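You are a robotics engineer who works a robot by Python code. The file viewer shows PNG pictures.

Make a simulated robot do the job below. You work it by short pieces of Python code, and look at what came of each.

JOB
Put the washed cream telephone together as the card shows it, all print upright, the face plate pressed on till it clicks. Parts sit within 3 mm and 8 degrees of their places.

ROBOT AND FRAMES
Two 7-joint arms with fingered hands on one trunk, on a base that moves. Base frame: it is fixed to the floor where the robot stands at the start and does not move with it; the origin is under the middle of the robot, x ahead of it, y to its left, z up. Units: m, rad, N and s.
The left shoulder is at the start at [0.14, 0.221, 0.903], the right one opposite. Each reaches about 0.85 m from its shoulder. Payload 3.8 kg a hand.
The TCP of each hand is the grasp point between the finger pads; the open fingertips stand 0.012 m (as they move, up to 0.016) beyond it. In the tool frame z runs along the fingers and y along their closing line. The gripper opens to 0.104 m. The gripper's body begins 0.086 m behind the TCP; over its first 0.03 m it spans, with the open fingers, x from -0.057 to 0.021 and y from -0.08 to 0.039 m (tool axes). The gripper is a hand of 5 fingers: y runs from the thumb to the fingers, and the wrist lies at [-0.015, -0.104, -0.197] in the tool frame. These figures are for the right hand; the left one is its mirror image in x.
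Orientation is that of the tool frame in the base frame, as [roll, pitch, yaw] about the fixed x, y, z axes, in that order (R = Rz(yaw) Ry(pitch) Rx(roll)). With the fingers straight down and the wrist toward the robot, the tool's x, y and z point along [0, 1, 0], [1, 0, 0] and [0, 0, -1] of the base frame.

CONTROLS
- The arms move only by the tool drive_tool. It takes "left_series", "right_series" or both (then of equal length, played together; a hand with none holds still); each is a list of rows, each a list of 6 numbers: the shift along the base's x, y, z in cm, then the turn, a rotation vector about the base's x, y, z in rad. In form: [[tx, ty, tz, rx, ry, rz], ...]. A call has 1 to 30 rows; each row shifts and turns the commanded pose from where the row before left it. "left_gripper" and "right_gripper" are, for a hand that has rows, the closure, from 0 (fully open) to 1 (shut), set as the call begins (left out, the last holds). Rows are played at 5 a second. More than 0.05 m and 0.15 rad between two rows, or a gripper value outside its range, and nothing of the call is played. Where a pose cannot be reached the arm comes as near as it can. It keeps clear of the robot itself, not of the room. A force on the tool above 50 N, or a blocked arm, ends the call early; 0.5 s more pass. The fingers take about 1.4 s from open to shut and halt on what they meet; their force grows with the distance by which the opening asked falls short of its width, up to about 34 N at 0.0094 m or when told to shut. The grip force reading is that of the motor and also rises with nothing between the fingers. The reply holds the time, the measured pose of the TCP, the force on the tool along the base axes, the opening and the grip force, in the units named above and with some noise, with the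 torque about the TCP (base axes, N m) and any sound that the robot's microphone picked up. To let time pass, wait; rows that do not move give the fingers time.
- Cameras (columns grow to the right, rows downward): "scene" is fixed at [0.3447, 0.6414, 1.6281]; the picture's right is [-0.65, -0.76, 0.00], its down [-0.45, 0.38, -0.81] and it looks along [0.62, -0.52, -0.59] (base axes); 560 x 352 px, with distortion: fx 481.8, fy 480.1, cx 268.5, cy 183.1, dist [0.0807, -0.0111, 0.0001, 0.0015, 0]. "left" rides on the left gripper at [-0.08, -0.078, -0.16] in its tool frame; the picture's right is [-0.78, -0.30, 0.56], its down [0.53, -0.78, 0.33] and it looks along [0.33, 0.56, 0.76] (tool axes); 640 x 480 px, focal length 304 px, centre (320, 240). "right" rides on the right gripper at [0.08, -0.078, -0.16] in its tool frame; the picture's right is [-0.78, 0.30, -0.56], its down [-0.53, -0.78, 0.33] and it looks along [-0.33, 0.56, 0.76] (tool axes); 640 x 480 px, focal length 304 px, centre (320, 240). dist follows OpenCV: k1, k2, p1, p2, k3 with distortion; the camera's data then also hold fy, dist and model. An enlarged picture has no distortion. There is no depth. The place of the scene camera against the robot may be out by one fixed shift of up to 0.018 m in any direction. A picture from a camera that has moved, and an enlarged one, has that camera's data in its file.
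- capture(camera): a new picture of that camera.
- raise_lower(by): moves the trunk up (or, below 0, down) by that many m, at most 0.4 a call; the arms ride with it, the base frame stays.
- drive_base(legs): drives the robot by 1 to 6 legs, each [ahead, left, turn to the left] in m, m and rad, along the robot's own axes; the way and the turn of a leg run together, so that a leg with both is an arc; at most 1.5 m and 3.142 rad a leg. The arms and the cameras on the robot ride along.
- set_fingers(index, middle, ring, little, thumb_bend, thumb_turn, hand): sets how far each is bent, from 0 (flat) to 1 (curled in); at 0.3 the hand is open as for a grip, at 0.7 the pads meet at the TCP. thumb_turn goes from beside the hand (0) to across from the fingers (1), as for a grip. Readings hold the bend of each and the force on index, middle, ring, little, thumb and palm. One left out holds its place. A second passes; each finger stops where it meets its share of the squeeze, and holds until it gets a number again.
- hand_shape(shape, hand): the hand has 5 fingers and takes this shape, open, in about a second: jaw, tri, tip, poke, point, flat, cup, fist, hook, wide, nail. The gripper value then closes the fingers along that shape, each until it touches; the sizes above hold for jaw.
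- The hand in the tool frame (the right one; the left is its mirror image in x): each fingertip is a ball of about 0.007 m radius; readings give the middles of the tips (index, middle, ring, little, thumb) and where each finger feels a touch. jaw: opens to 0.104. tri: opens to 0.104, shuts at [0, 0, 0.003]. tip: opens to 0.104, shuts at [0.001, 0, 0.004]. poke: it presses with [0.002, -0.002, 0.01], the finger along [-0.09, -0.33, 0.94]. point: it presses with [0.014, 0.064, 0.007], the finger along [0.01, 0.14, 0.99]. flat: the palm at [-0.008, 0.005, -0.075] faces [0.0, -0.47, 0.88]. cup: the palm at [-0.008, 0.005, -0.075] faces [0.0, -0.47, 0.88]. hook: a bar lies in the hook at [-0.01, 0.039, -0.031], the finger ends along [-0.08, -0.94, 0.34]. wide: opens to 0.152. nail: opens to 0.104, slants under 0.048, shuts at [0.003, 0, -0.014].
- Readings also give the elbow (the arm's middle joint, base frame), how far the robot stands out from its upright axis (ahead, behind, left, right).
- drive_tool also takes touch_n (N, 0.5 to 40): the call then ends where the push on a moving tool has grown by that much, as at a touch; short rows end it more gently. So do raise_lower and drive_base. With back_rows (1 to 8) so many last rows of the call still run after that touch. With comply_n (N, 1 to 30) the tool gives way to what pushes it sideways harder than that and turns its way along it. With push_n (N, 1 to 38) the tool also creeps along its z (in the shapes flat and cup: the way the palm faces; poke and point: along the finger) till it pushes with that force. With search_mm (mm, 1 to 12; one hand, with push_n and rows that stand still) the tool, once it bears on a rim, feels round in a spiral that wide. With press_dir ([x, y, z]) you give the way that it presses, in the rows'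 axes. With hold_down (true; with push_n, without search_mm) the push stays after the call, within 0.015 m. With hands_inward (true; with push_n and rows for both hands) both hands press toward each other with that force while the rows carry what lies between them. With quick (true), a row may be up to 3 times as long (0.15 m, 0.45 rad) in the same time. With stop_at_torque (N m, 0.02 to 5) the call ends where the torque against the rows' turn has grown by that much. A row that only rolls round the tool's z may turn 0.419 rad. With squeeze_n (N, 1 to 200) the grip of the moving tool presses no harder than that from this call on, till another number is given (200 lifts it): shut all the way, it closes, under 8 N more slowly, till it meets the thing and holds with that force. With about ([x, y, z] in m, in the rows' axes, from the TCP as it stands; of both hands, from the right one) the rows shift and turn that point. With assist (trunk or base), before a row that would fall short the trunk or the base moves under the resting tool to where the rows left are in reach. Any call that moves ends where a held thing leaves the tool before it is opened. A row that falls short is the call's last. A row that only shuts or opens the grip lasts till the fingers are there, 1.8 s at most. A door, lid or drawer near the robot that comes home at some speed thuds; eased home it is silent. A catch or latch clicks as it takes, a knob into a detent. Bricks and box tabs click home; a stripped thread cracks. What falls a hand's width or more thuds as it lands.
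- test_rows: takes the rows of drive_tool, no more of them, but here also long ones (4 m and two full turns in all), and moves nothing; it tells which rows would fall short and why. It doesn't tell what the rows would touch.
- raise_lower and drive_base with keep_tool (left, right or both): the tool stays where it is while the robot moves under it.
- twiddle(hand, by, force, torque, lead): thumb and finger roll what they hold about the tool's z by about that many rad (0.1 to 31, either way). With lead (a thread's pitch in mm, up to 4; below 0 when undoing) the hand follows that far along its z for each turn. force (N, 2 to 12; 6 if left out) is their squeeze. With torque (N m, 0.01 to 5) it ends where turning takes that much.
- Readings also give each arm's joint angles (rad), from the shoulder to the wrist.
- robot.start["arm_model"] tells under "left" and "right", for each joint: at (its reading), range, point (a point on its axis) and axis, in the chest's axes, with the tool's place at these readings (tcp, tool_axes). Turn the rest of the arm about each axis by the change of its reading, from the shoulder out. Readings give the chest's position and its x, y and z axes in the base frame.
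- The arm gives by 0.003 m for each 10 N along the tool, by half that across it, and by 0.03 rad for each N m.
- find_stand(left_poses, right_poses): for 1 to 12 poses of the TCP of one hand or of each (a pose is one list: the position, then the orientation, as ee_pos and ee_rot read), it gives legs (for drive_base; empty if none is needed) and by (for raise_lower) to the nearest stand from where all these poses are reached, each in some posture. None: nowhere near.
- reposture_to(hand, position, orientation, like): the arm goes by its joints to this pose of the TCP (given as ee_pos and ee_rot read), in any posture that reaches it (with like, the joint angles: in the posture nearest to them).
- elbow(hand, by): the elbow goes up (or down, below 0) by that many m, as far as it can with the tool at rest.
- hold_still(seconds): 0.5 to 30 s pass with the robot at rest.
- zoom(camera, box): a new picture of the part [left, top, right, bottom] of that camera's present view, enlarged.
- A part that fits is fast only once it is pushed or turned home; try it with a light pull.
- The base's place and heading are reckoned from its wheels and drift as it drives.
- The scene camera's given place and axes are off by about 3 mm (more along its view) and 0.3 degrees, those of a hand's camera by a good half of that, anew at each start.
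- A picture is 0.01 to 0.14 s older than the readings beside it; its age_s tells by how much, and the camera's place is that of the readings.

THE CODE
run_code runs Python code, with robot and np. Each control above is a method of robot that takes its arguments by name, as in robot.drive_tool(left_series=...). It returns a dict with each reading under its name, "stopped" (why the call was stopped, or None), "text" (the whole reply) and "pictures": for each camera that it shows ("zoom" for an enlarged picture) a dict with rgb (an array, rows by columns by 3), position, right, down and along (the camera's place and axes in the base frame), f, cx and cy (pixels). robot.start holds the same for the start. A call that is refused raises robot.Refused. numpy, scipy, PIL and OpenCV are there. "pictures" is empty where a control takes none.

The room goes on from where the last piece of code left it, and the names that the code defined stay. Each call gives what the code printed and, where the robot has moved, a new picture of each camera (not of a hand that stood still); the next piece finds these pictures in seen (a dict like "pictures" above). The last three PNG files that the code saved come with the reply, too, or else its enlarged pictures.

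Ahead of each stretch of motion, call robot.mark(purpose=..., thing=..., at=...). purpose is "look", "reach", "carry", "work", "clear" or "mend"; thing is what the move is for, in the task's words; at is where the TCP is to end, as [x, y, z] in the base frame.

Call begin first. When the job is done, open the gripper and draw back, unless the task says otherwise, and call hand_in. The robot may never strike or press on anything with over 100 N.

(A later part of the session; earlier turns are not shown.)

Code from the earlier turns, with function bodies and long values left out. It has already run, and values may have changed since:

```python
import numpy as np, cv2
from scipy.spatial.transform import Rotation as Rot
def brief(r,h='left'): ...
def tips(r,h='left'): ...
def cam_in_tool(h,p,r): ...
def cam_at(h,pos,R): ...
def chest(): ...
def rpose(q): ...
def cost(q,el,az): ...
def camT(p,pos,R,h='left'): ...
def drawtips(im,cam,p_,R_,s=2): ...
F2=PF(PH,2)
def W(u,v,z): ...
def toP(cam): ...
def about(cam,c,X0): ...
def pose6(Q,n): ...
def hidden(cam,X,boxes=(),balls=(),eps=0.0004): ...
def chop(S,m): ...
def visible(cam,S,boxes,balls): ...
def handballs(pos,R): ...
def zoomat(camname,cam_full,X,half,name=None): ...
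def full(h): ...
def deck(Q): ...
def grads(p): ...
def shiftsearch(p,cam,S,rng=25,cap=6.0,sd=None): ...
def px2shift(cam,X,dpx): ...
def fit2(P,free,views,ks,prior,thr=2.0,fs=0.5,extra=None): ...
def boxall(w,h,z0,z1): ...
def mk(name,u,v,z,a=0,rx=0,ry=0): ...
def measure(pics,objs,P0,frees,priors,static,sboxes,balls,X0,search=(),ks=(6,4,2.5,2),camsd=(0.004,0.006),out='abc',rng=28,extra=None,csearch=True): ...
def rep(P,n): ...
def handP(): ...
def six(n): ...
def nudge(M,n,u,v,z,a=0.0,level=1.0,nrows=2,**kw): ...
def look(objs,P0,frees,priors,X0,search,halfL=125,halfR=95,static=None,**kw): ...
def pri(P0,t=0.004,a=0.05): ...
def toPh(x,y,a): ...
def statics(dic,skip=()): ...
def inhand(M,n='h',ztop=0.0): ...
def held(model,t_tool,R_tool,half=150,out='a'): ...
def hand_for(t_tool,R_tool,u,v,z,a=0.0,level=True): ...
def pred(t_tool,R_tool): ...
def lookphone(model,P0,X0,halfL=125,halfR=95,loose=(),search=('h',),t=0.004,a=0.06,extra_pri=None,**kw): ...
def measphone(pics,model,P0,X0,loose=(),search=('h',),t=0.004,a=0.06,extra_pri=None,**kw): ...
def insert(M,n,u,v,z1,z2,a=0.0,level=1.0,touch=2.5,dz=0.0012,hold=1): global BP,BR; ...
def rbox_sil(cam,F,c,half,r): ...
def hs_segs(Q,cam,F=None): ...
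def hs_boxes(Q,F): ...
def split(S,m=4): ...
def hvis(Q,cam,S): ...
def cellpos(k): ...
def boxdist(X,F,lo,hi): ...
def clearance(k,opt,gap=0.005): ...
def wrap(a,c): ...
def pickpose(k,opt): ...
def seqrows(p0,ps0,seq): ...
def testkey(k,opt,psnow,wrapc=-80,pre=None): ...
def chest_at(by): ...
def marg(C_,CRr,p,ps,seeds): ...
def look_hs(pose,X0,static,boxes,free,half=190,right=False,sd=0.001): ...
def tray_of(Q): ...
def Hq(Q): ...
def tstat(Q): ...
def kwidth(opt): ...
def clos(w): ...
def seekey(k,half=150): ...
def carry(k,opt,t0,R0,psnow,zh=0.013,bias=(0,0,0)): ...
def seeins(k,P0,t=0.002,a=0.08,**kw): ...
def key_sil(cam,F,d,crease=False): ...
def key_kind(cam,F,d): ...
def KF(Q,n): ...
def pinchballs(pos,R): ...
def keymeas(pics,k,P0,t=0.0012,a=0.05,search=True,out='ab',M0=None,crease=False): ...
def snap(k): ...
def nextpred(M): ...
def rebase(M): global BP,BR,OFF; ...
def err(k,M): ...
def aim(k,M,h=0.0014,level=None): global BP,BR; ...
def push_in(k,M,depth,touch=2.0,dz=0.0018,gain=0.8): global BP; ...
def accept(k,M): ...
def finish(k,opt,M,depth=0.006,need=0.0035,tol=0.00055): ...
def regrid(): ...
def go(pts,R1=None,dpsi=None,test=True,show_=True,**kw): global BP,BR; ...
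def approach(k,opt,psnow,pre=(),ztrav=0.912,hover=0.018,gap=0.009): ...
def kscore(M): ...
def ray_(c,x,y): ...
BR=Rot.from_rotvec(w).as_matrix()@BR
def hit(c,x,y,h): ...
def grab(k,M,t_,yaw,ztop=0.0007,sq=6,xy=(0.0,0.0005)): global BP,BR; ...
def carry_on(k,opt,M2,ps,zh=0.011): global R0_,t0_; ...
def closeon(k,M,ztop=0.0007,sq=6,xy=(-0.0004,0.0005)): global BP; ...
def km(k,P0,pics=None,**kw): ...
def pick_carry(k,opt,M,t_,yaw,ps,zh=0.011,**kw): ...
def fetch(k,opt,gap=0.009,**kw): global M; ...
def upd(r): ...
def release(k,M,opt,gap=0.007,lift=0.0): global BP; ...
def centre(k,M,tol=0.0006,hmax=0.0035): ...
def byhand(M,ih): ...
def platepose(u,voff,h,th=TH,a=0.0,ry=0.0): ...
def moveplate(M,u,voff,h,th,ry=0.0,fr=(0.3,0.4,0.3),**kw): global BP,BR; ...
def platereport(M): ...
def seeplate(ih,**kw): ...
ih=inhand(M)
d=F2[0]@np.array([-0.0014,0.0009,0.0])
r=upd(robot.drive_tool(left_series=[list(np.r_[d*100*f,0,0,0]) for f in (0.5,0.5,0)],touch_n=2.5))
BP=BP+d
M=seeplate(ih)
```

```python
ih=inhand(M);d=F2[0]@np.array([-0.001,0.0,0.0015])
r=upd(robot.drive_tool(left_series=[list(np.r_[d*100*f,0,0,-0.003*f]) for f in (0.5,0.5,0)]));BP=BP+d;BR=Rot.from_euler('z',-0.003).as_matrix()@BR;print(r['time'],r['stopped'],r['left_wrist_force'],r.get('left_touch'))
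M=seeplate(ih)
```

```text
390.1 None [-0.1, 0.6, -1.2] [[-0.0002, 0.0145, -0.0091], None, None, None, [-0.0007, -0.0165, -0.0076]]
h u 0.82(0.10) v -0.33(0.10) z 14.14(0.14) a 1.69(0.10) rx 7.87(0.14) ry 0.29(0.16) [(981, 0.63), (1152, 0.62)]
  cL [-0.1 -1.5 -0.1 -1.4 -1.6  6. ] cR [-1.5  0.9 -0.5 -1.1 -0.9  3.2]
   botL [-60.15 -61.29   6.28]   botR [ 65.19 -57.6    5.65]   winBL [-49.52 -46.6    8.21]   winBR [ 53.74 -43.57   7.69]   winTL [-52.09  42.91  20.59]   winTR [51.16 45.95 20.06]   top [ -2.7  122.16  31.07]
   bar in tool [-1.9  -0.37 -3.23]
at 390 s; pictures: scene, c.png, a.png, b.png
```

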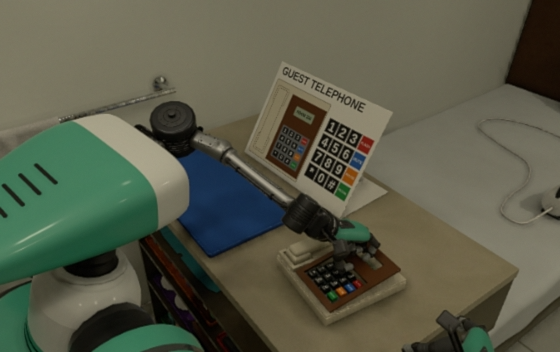

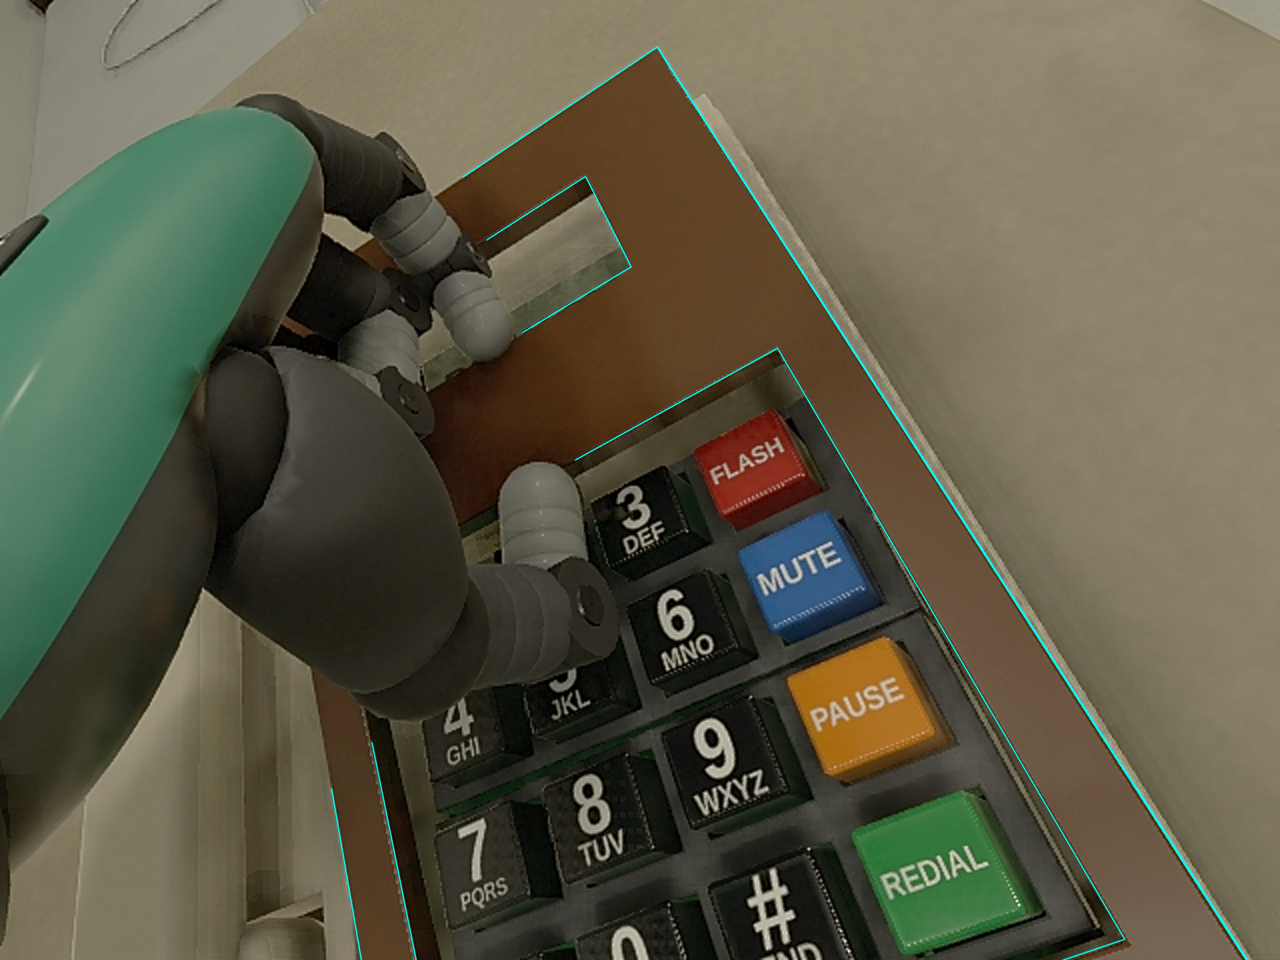

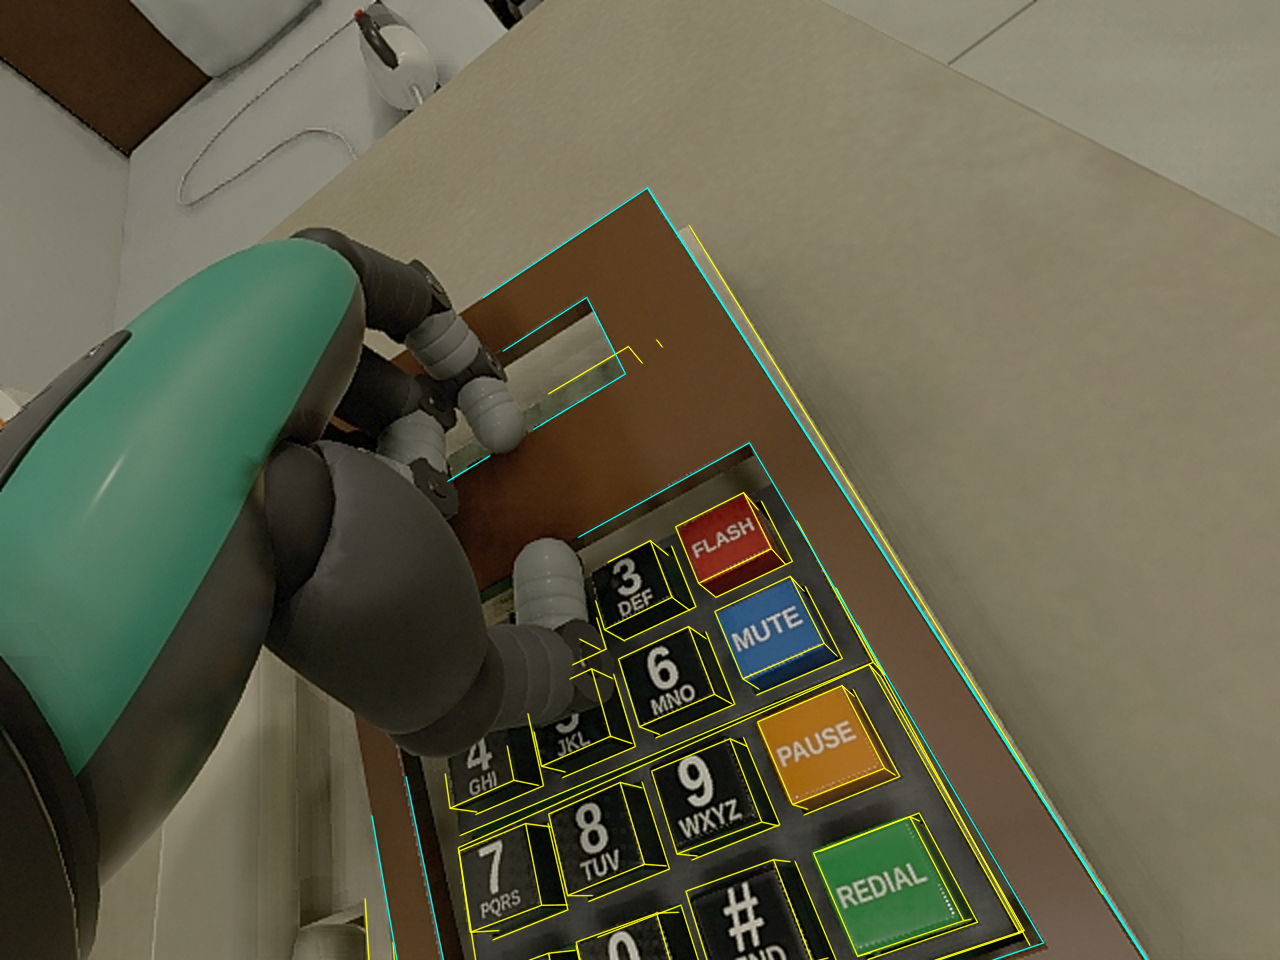

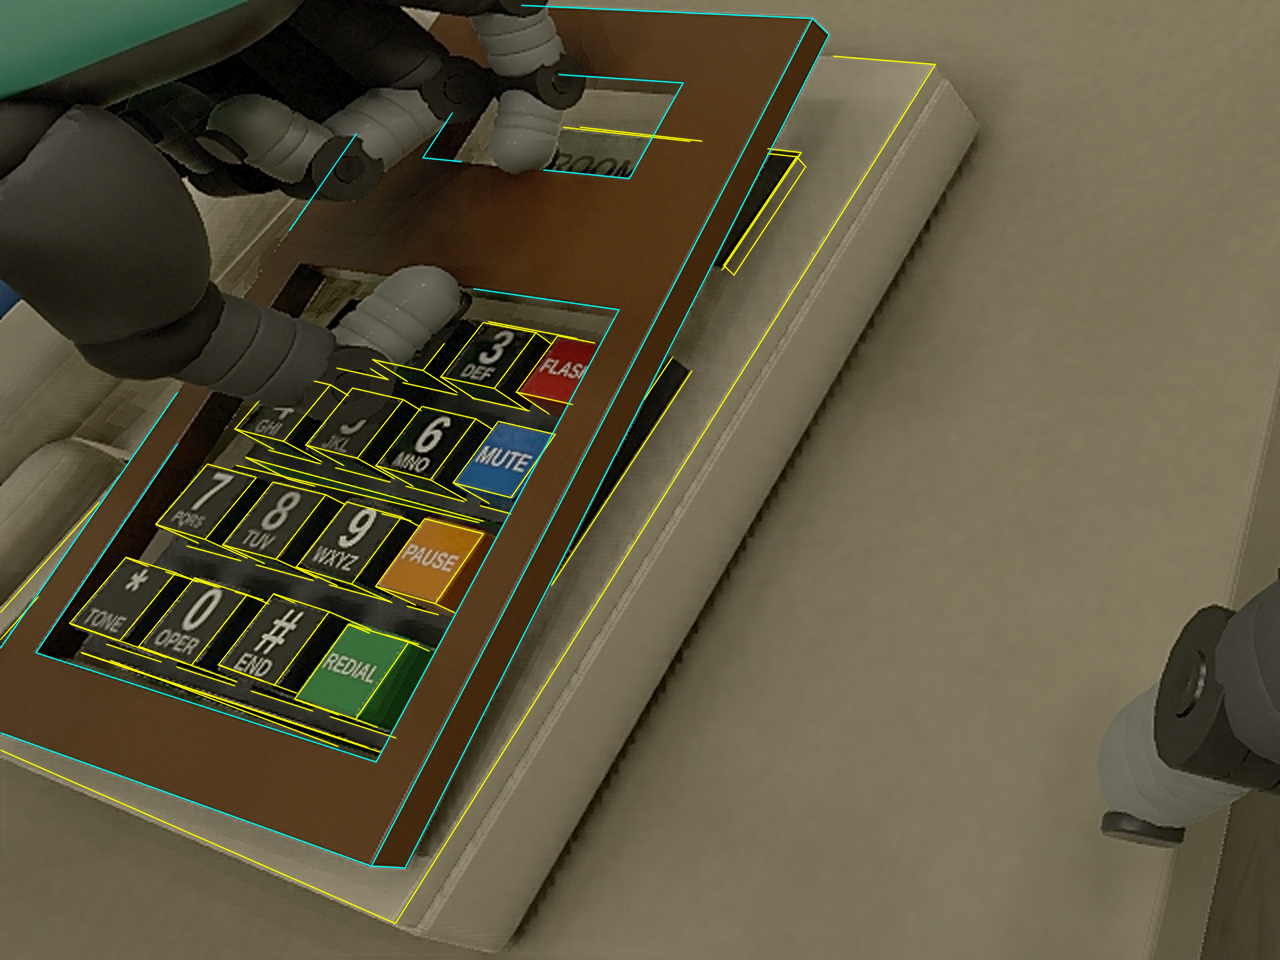

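```python
ih=inhand(M)
r=moveplate(M,0.0003,-0.0006,0.0052,np.radians(9.6),ry=np.radians(0.1),fr=(0.5,0.5,0))
M=seeplate(ih)
```

```text
move [ 1.28 -1.22  2.87] [ 1.74 -0.17 -1.69]
390.7 None [0.3, 0.5, -1.0] [[-0.0005, 0.0149, -0.0085], None, None, None, [-0.0002, -0.0158, -0.0079]]
h u 0.90(0.10) v -2.05(0.10) z 15.13(0.14) a 0.17(0.10) rx 9.49(0.14) ry 0.10(0.16) [(1034, 0.63), (1146, 0.58)]
  cL [ 0.1 -2.1 -0.1 -1.  -4.8  1.8] cR [-1.2  0.8 -0.4 -2.  -4.3  2.5]
   botL [-61.65 -61.11   5.4 ]   botR [ 63.75 -60.75   5.17]   winBL [-50.63 -46.78   7.77]   winBR [ 52.67 -46.48   7.58]   winTL [-50.87  42.38  22.68]   winTR [52.43 42.68 22.49]   top [  0.58 119.96  35.54]
   bar in tool [-1.88 -0.31 -2.98]
at 391 s; pictures: scene, c.png, a.png, b.png
```

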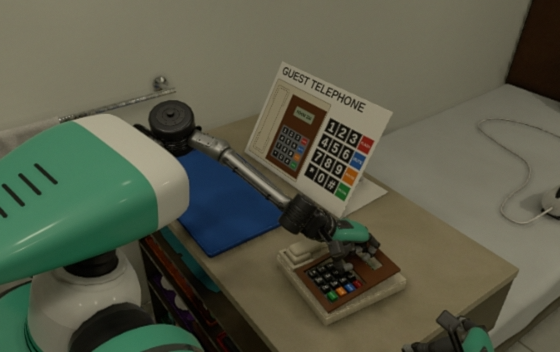

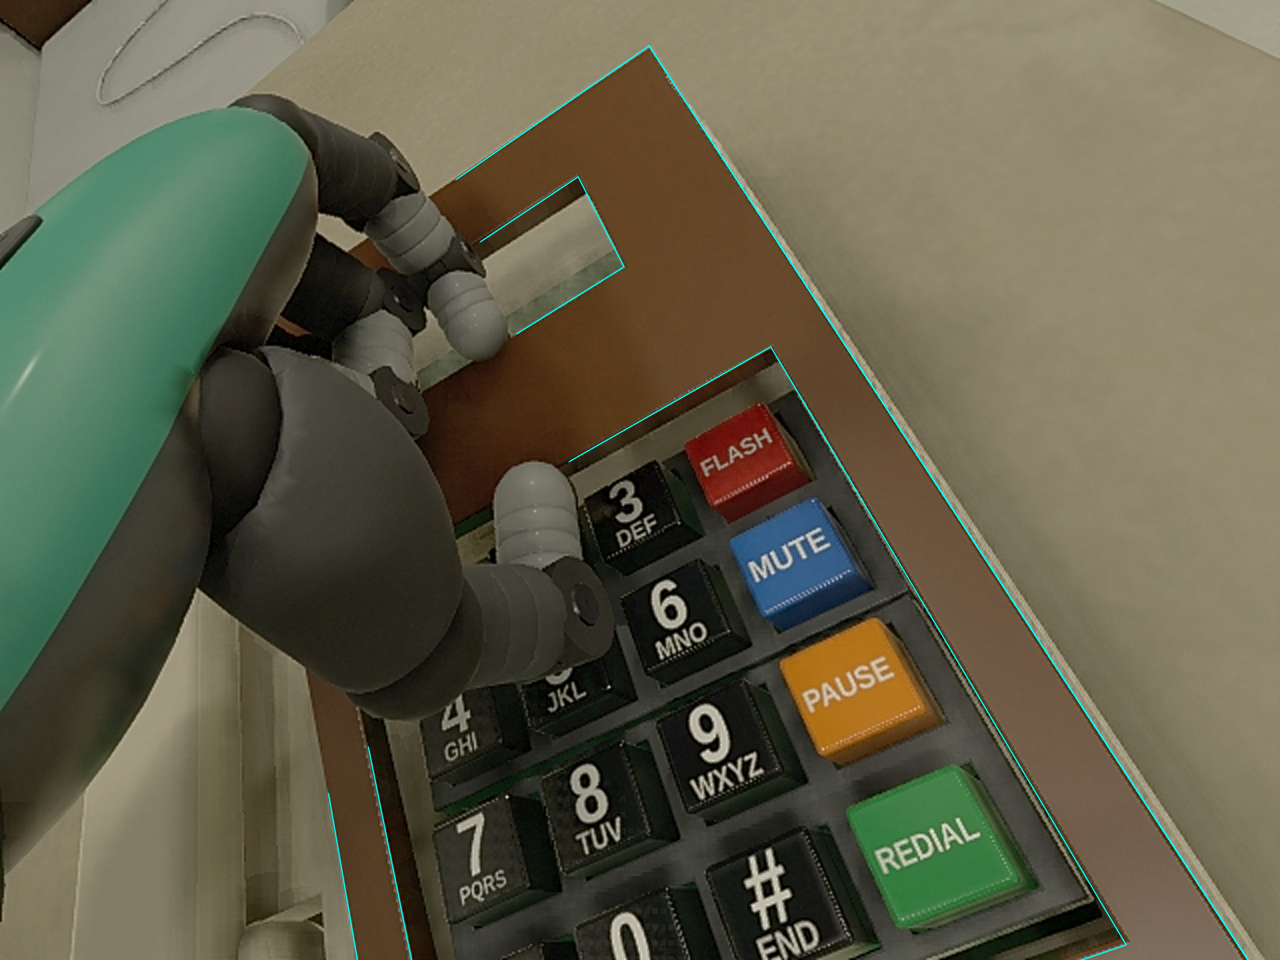

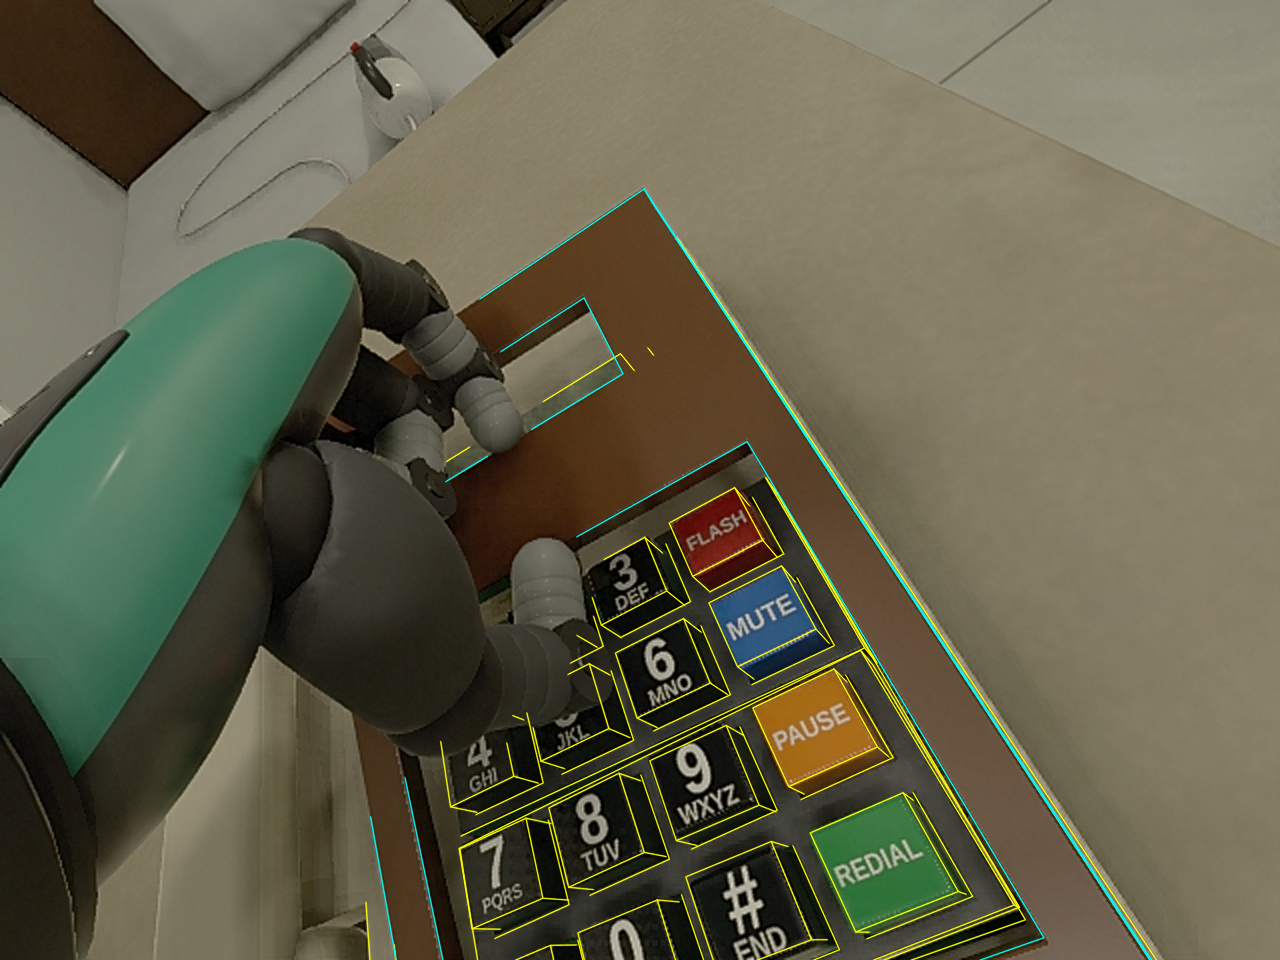

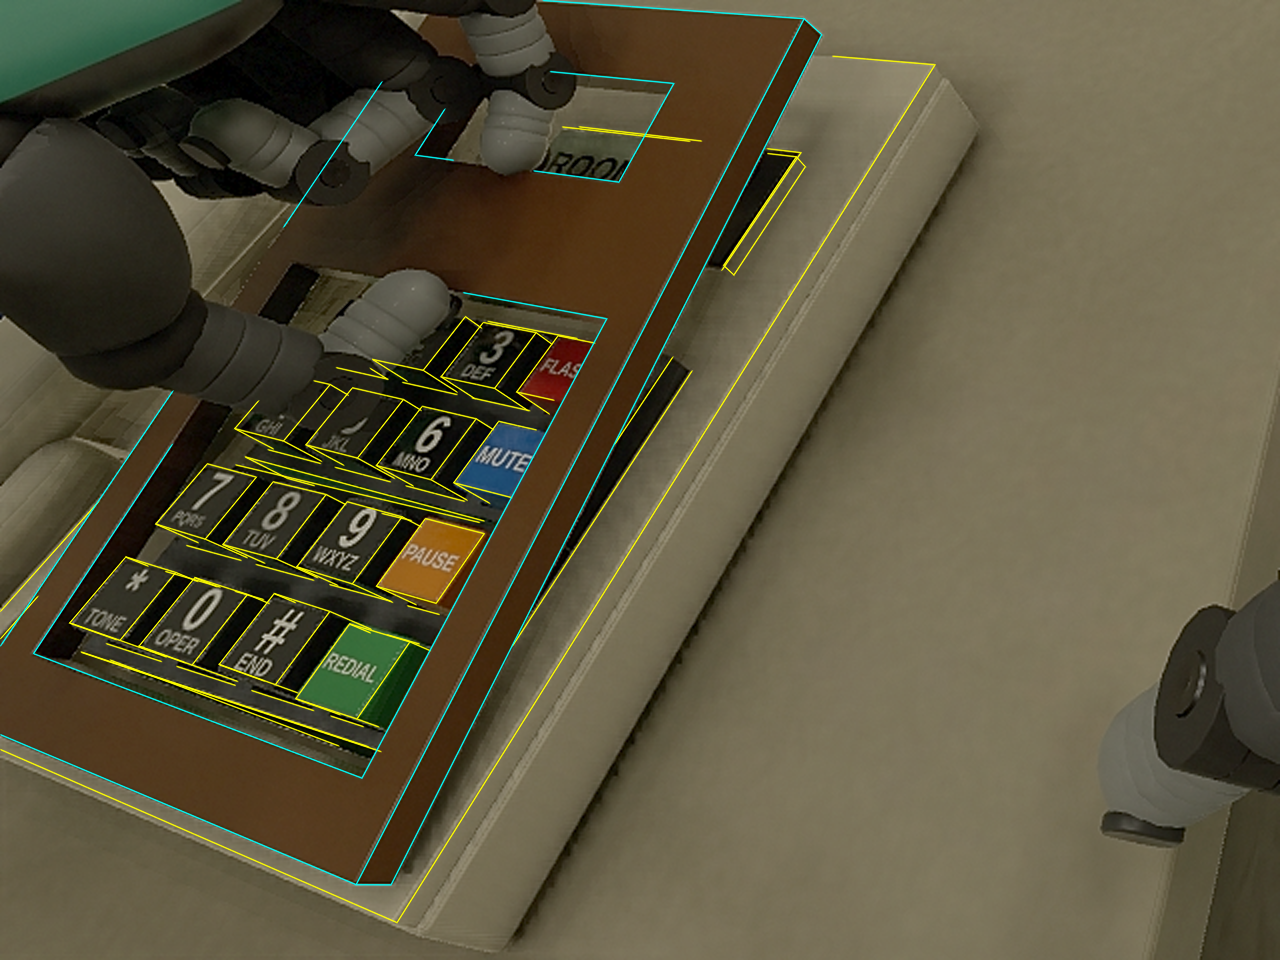

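```python
ih=inhand(M);d=F2[0]@np.array([-0.0007,0.0003,-0.0004])
r=upd(robot.drive_tool(left_series=[list(np.r_[d*100*f,0,0,0]) for f in (0.5,0.5)]));BP=BP+d;print(r['time'],r['stopped'],r['left_wrist_force'])
M=seeplate(ih)
```

```text
391.4 None [0.4, 0.1, -0.4]
h u 0.34(0.10) v -2.64(0.09) z 14.70(0.14) a 0.20(0.10) rx 9.52(0.14) ry 0.20(0.15) [(1011, 0.63), (1160, 0.54)]
  cL [ 0.3 -3.  -0.3 -0.1 -0.2  3.8] cR [-1.3  0.8 -0.3 -1.8 -3.   3.4]
   botL [-62.19 -61.74   5.05]   botR [ 63.21 -61.3    4.62]   winBL [-51.18 -47.4    7.41]   winBR [ 52.12 -47.04   7.05]   winTL [-51.44  41.75  22.36]   winTR [51.86 42.11 22.  ]   top [ -0.01 119.35  35.16]
   bar in tool [-1.92 -0.36 -3.12]
at 391 s; pictures: scene, c.png, a.png, b.png
```

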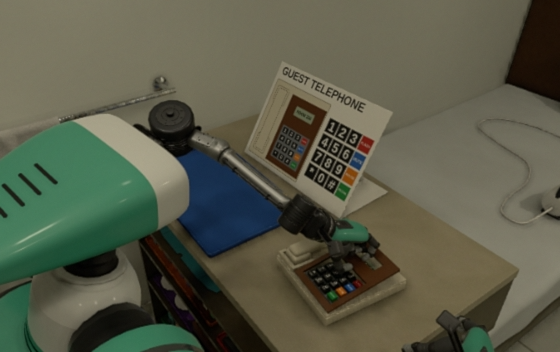

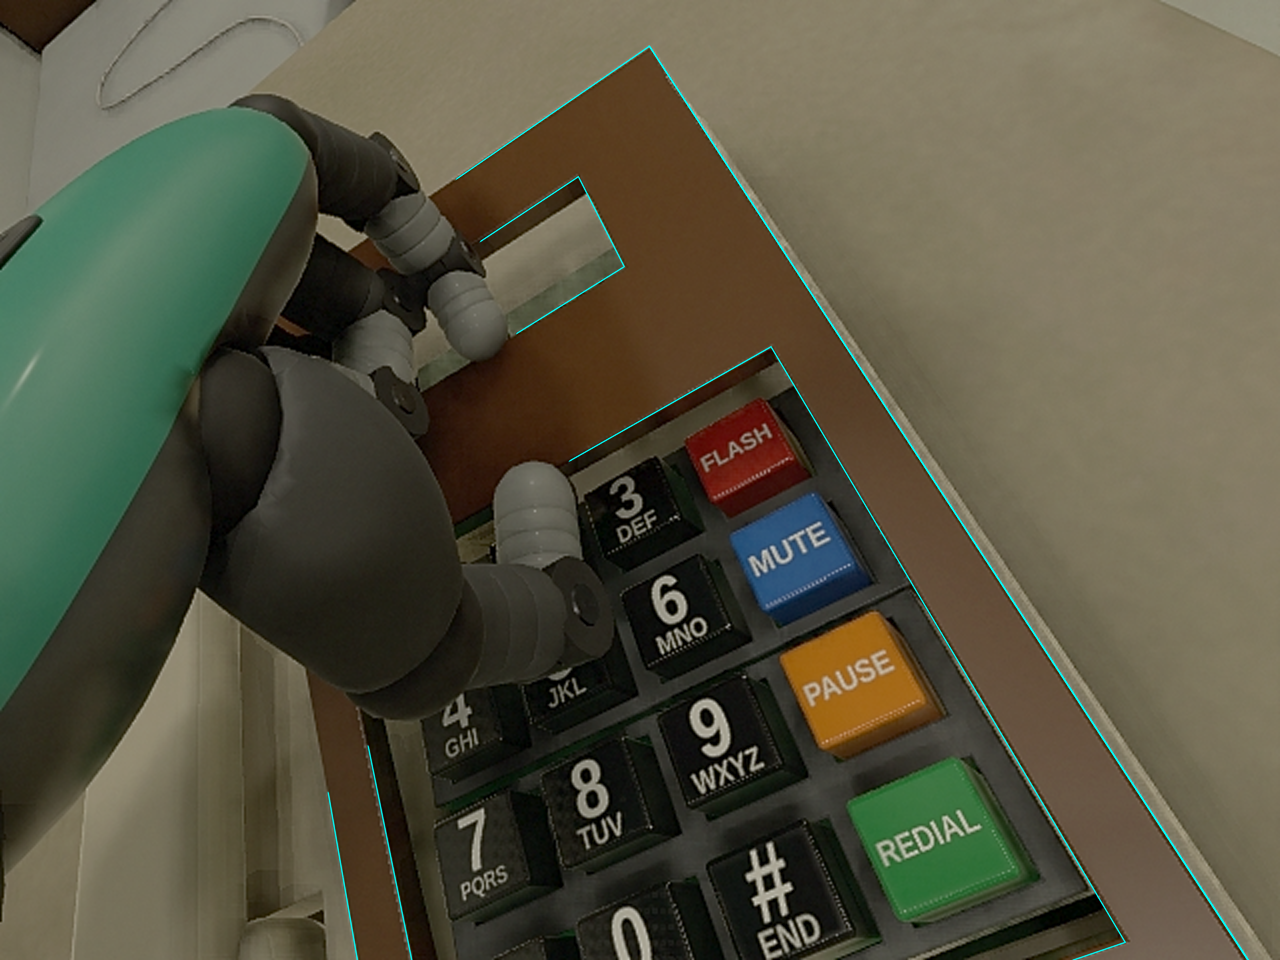

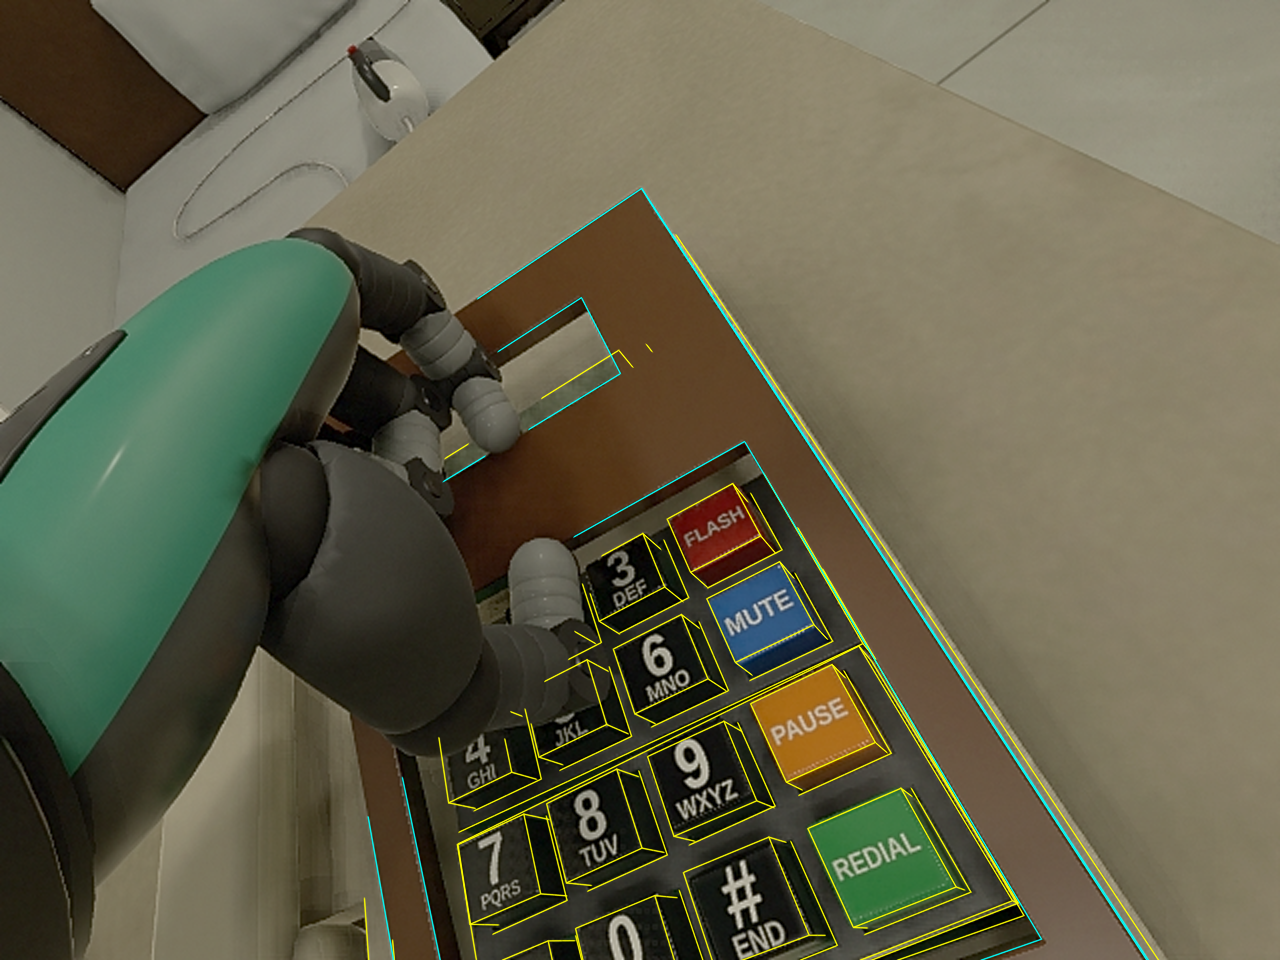

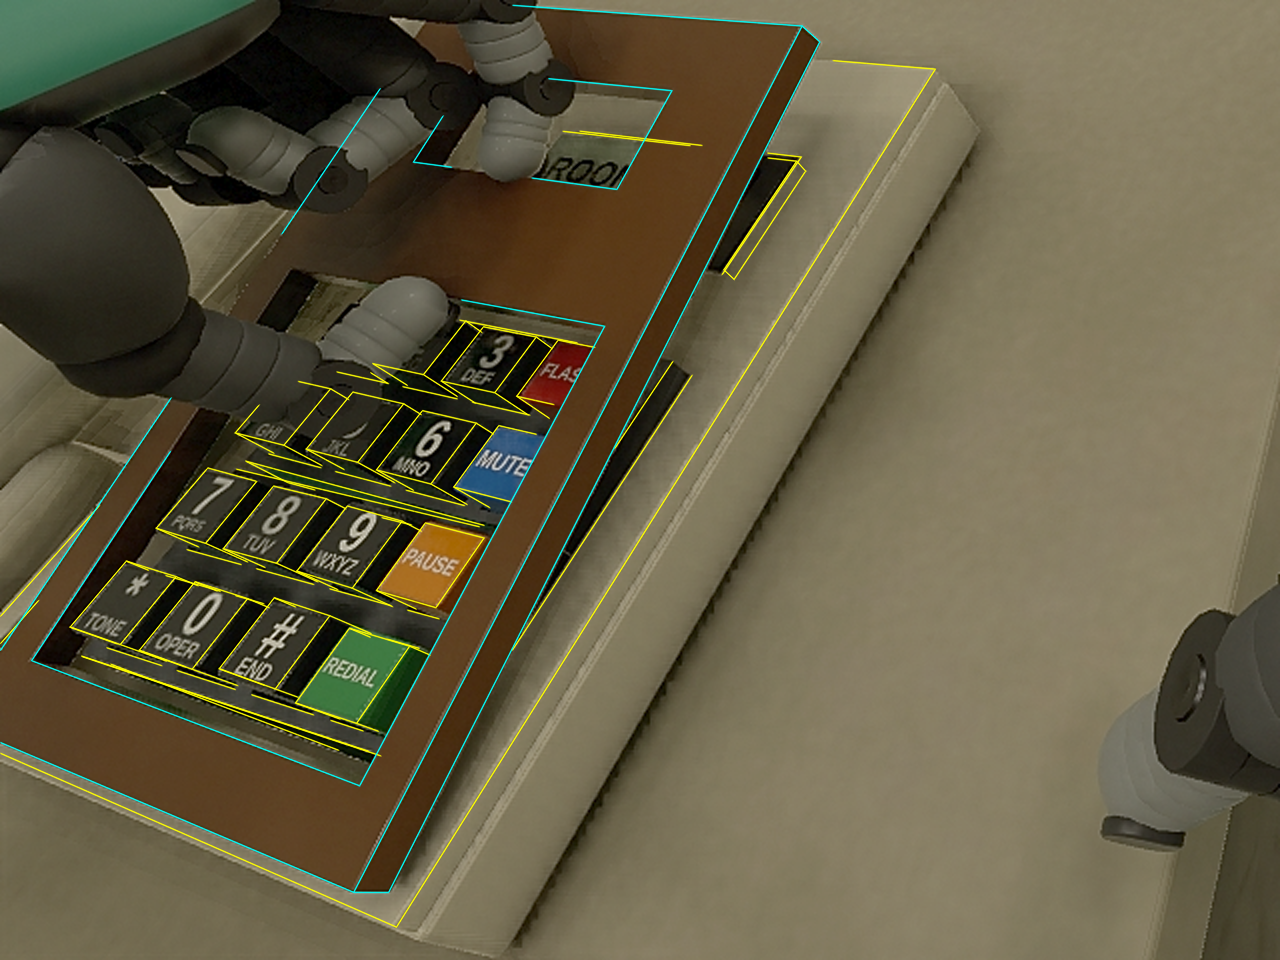

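```python
ih=inhand(M);d=F2[0]@np.array([-0.0001,0.0007,-0.0023])
r=upd(robot.drive_tool(left_series=[list(np.r_[d*100*f,0,0,0]) for f in (0.5,0.5)]));BP=BP+d;print(r['time'],r['stopped'],r['left_wrist_force'])
M=seeplate(ih)
```

```text
392.3 None [-0.1, -0.9, -0.7]
h u -0.68(0.10) v -1.84(0.10) z 11.96(0.14) a -0.08(0.10) rx 9.93(0.14) ry 0.11(0.14) [(967, 0.6), (1181, 0.5)]
  cL [-0.1 -2.7 -0.4 -0.6  2.1  5.2] cR [-1.4  0.8 -0.5 -2.2 -2.5  5.2]
   botL [-63.49 -60.56   1.78]   botR [ 61.91 -60.73   1.54]   winBL [-52.41 -46.29   4.26]   winBR [ 50.89 -46.44   4.06]   winTL [-52.25  42.76  19.86]   winTR [51.04 42.61 19.65]   top [ -0.47 120.01  33.29]
   bar in tool [-1.68 -0.54 -3.32]
at 392 s; pictures: scene, c.png, a.png, b.png
```

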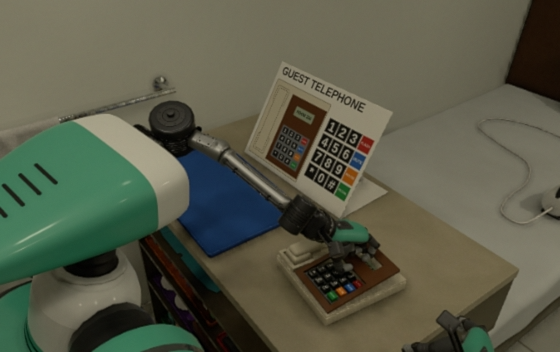

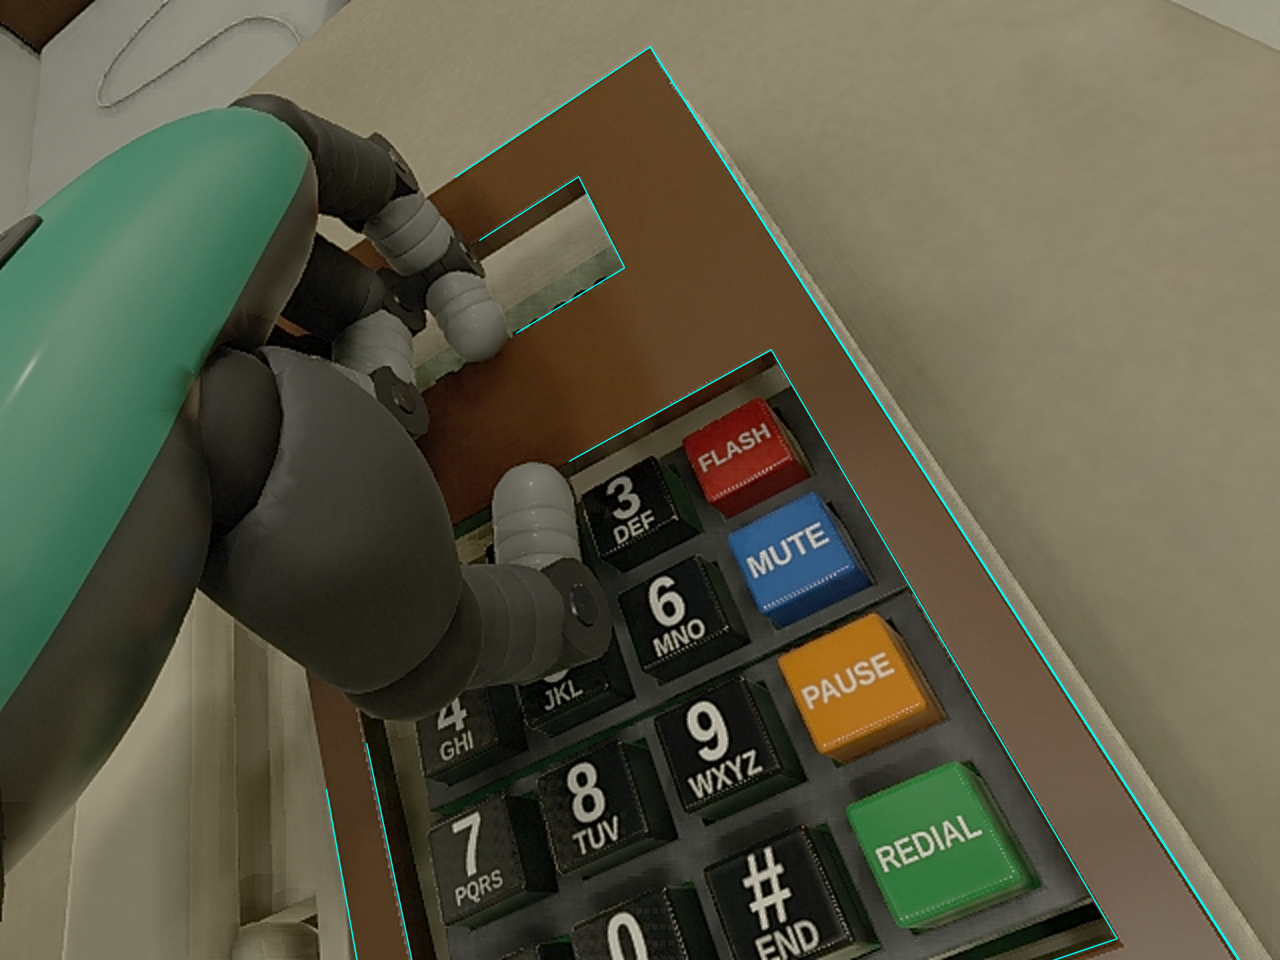

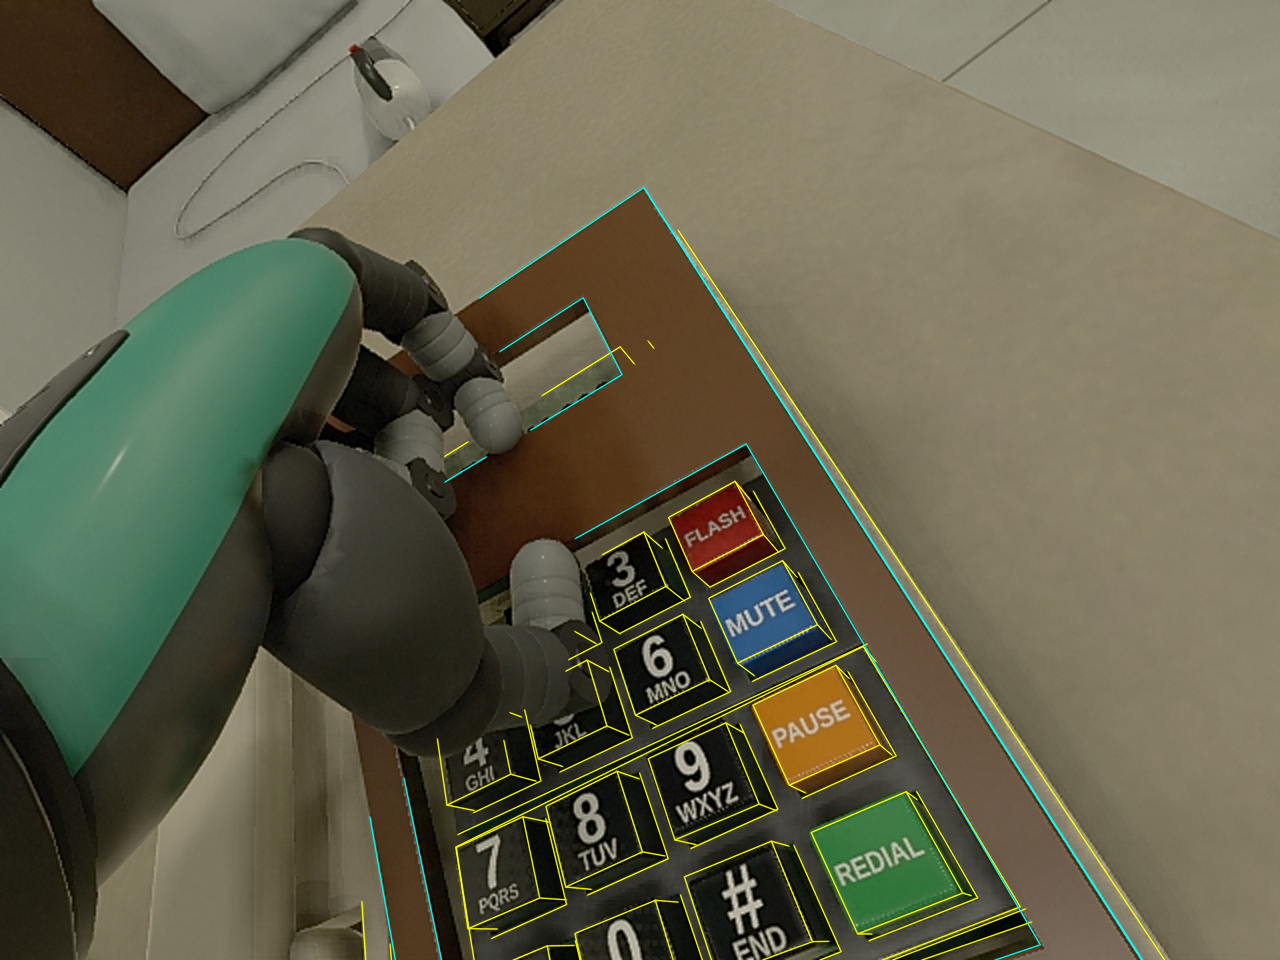

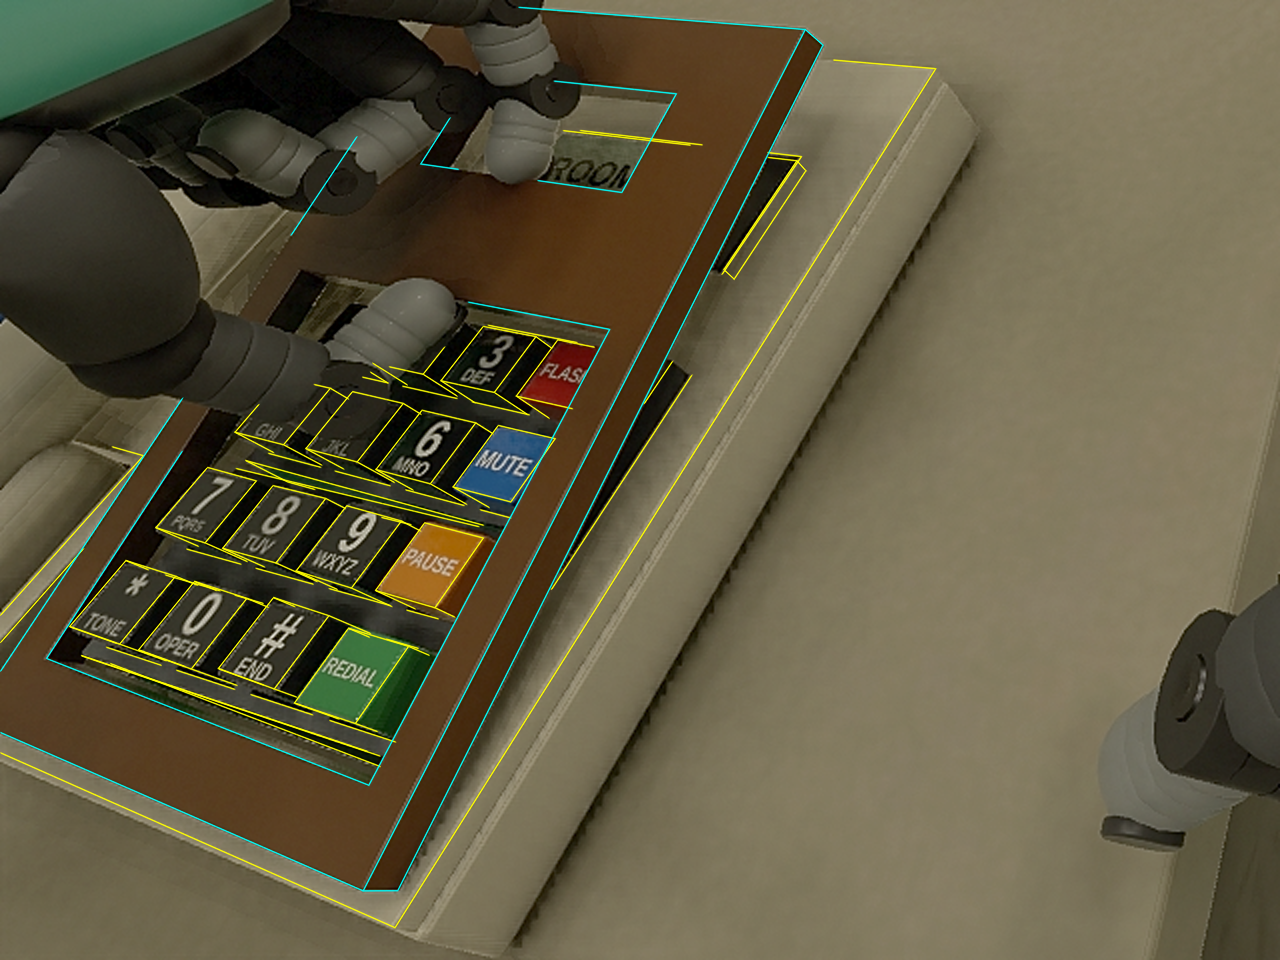

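```python
ih=inhand(M);d=F2[0]@np.array([0.0006,0.0012,-0.0012])
r=upd(robot.drive_tool(left_series=[list(np.r_[d*100*f,0,0,0]) for f in (0.5,0.5)]));BP=BP+d;print(r['time'],r['stopped'],r['left_wrist_force'],r.get('left_touch'))
M=seeplate(ih)
```

```text
392.8 None [0.3, 0.3, 0.1] [[-0.0003, 0.0149, -0.0093], None, None, None, [-0.0001, -0.0165, -0.0074]]
h u -0.19(0.10) v -0.78(0.10) z 11.91(0.14) a -0.35(0.10) rx 9.81(0.14) ry 0.06(0.14) [(966, 0.62), (1178, 0.52)]
  cL [ 0.  -3.1  0.9 -0.3 -1.5  2.6] cR [-1.3  0.7 -0.3 -1.5 -2.9  5. ]
   botL [-63.27 -59.22   1.81]   botR [ 62.13 -60.     1.68]   winBL [-52.12 -45.     4.26]   winBR [ 51.17 -45.64   4.16]   winTL [-51.56  44.08  19.66]   winTR [51.74 43.44 19.56]   top [  0.58 121.11  32.98]
   bar in tool [-1.61 -0.39 -3.01]
at 393 s; pictures: scene, c.png, a.png, b.png
```

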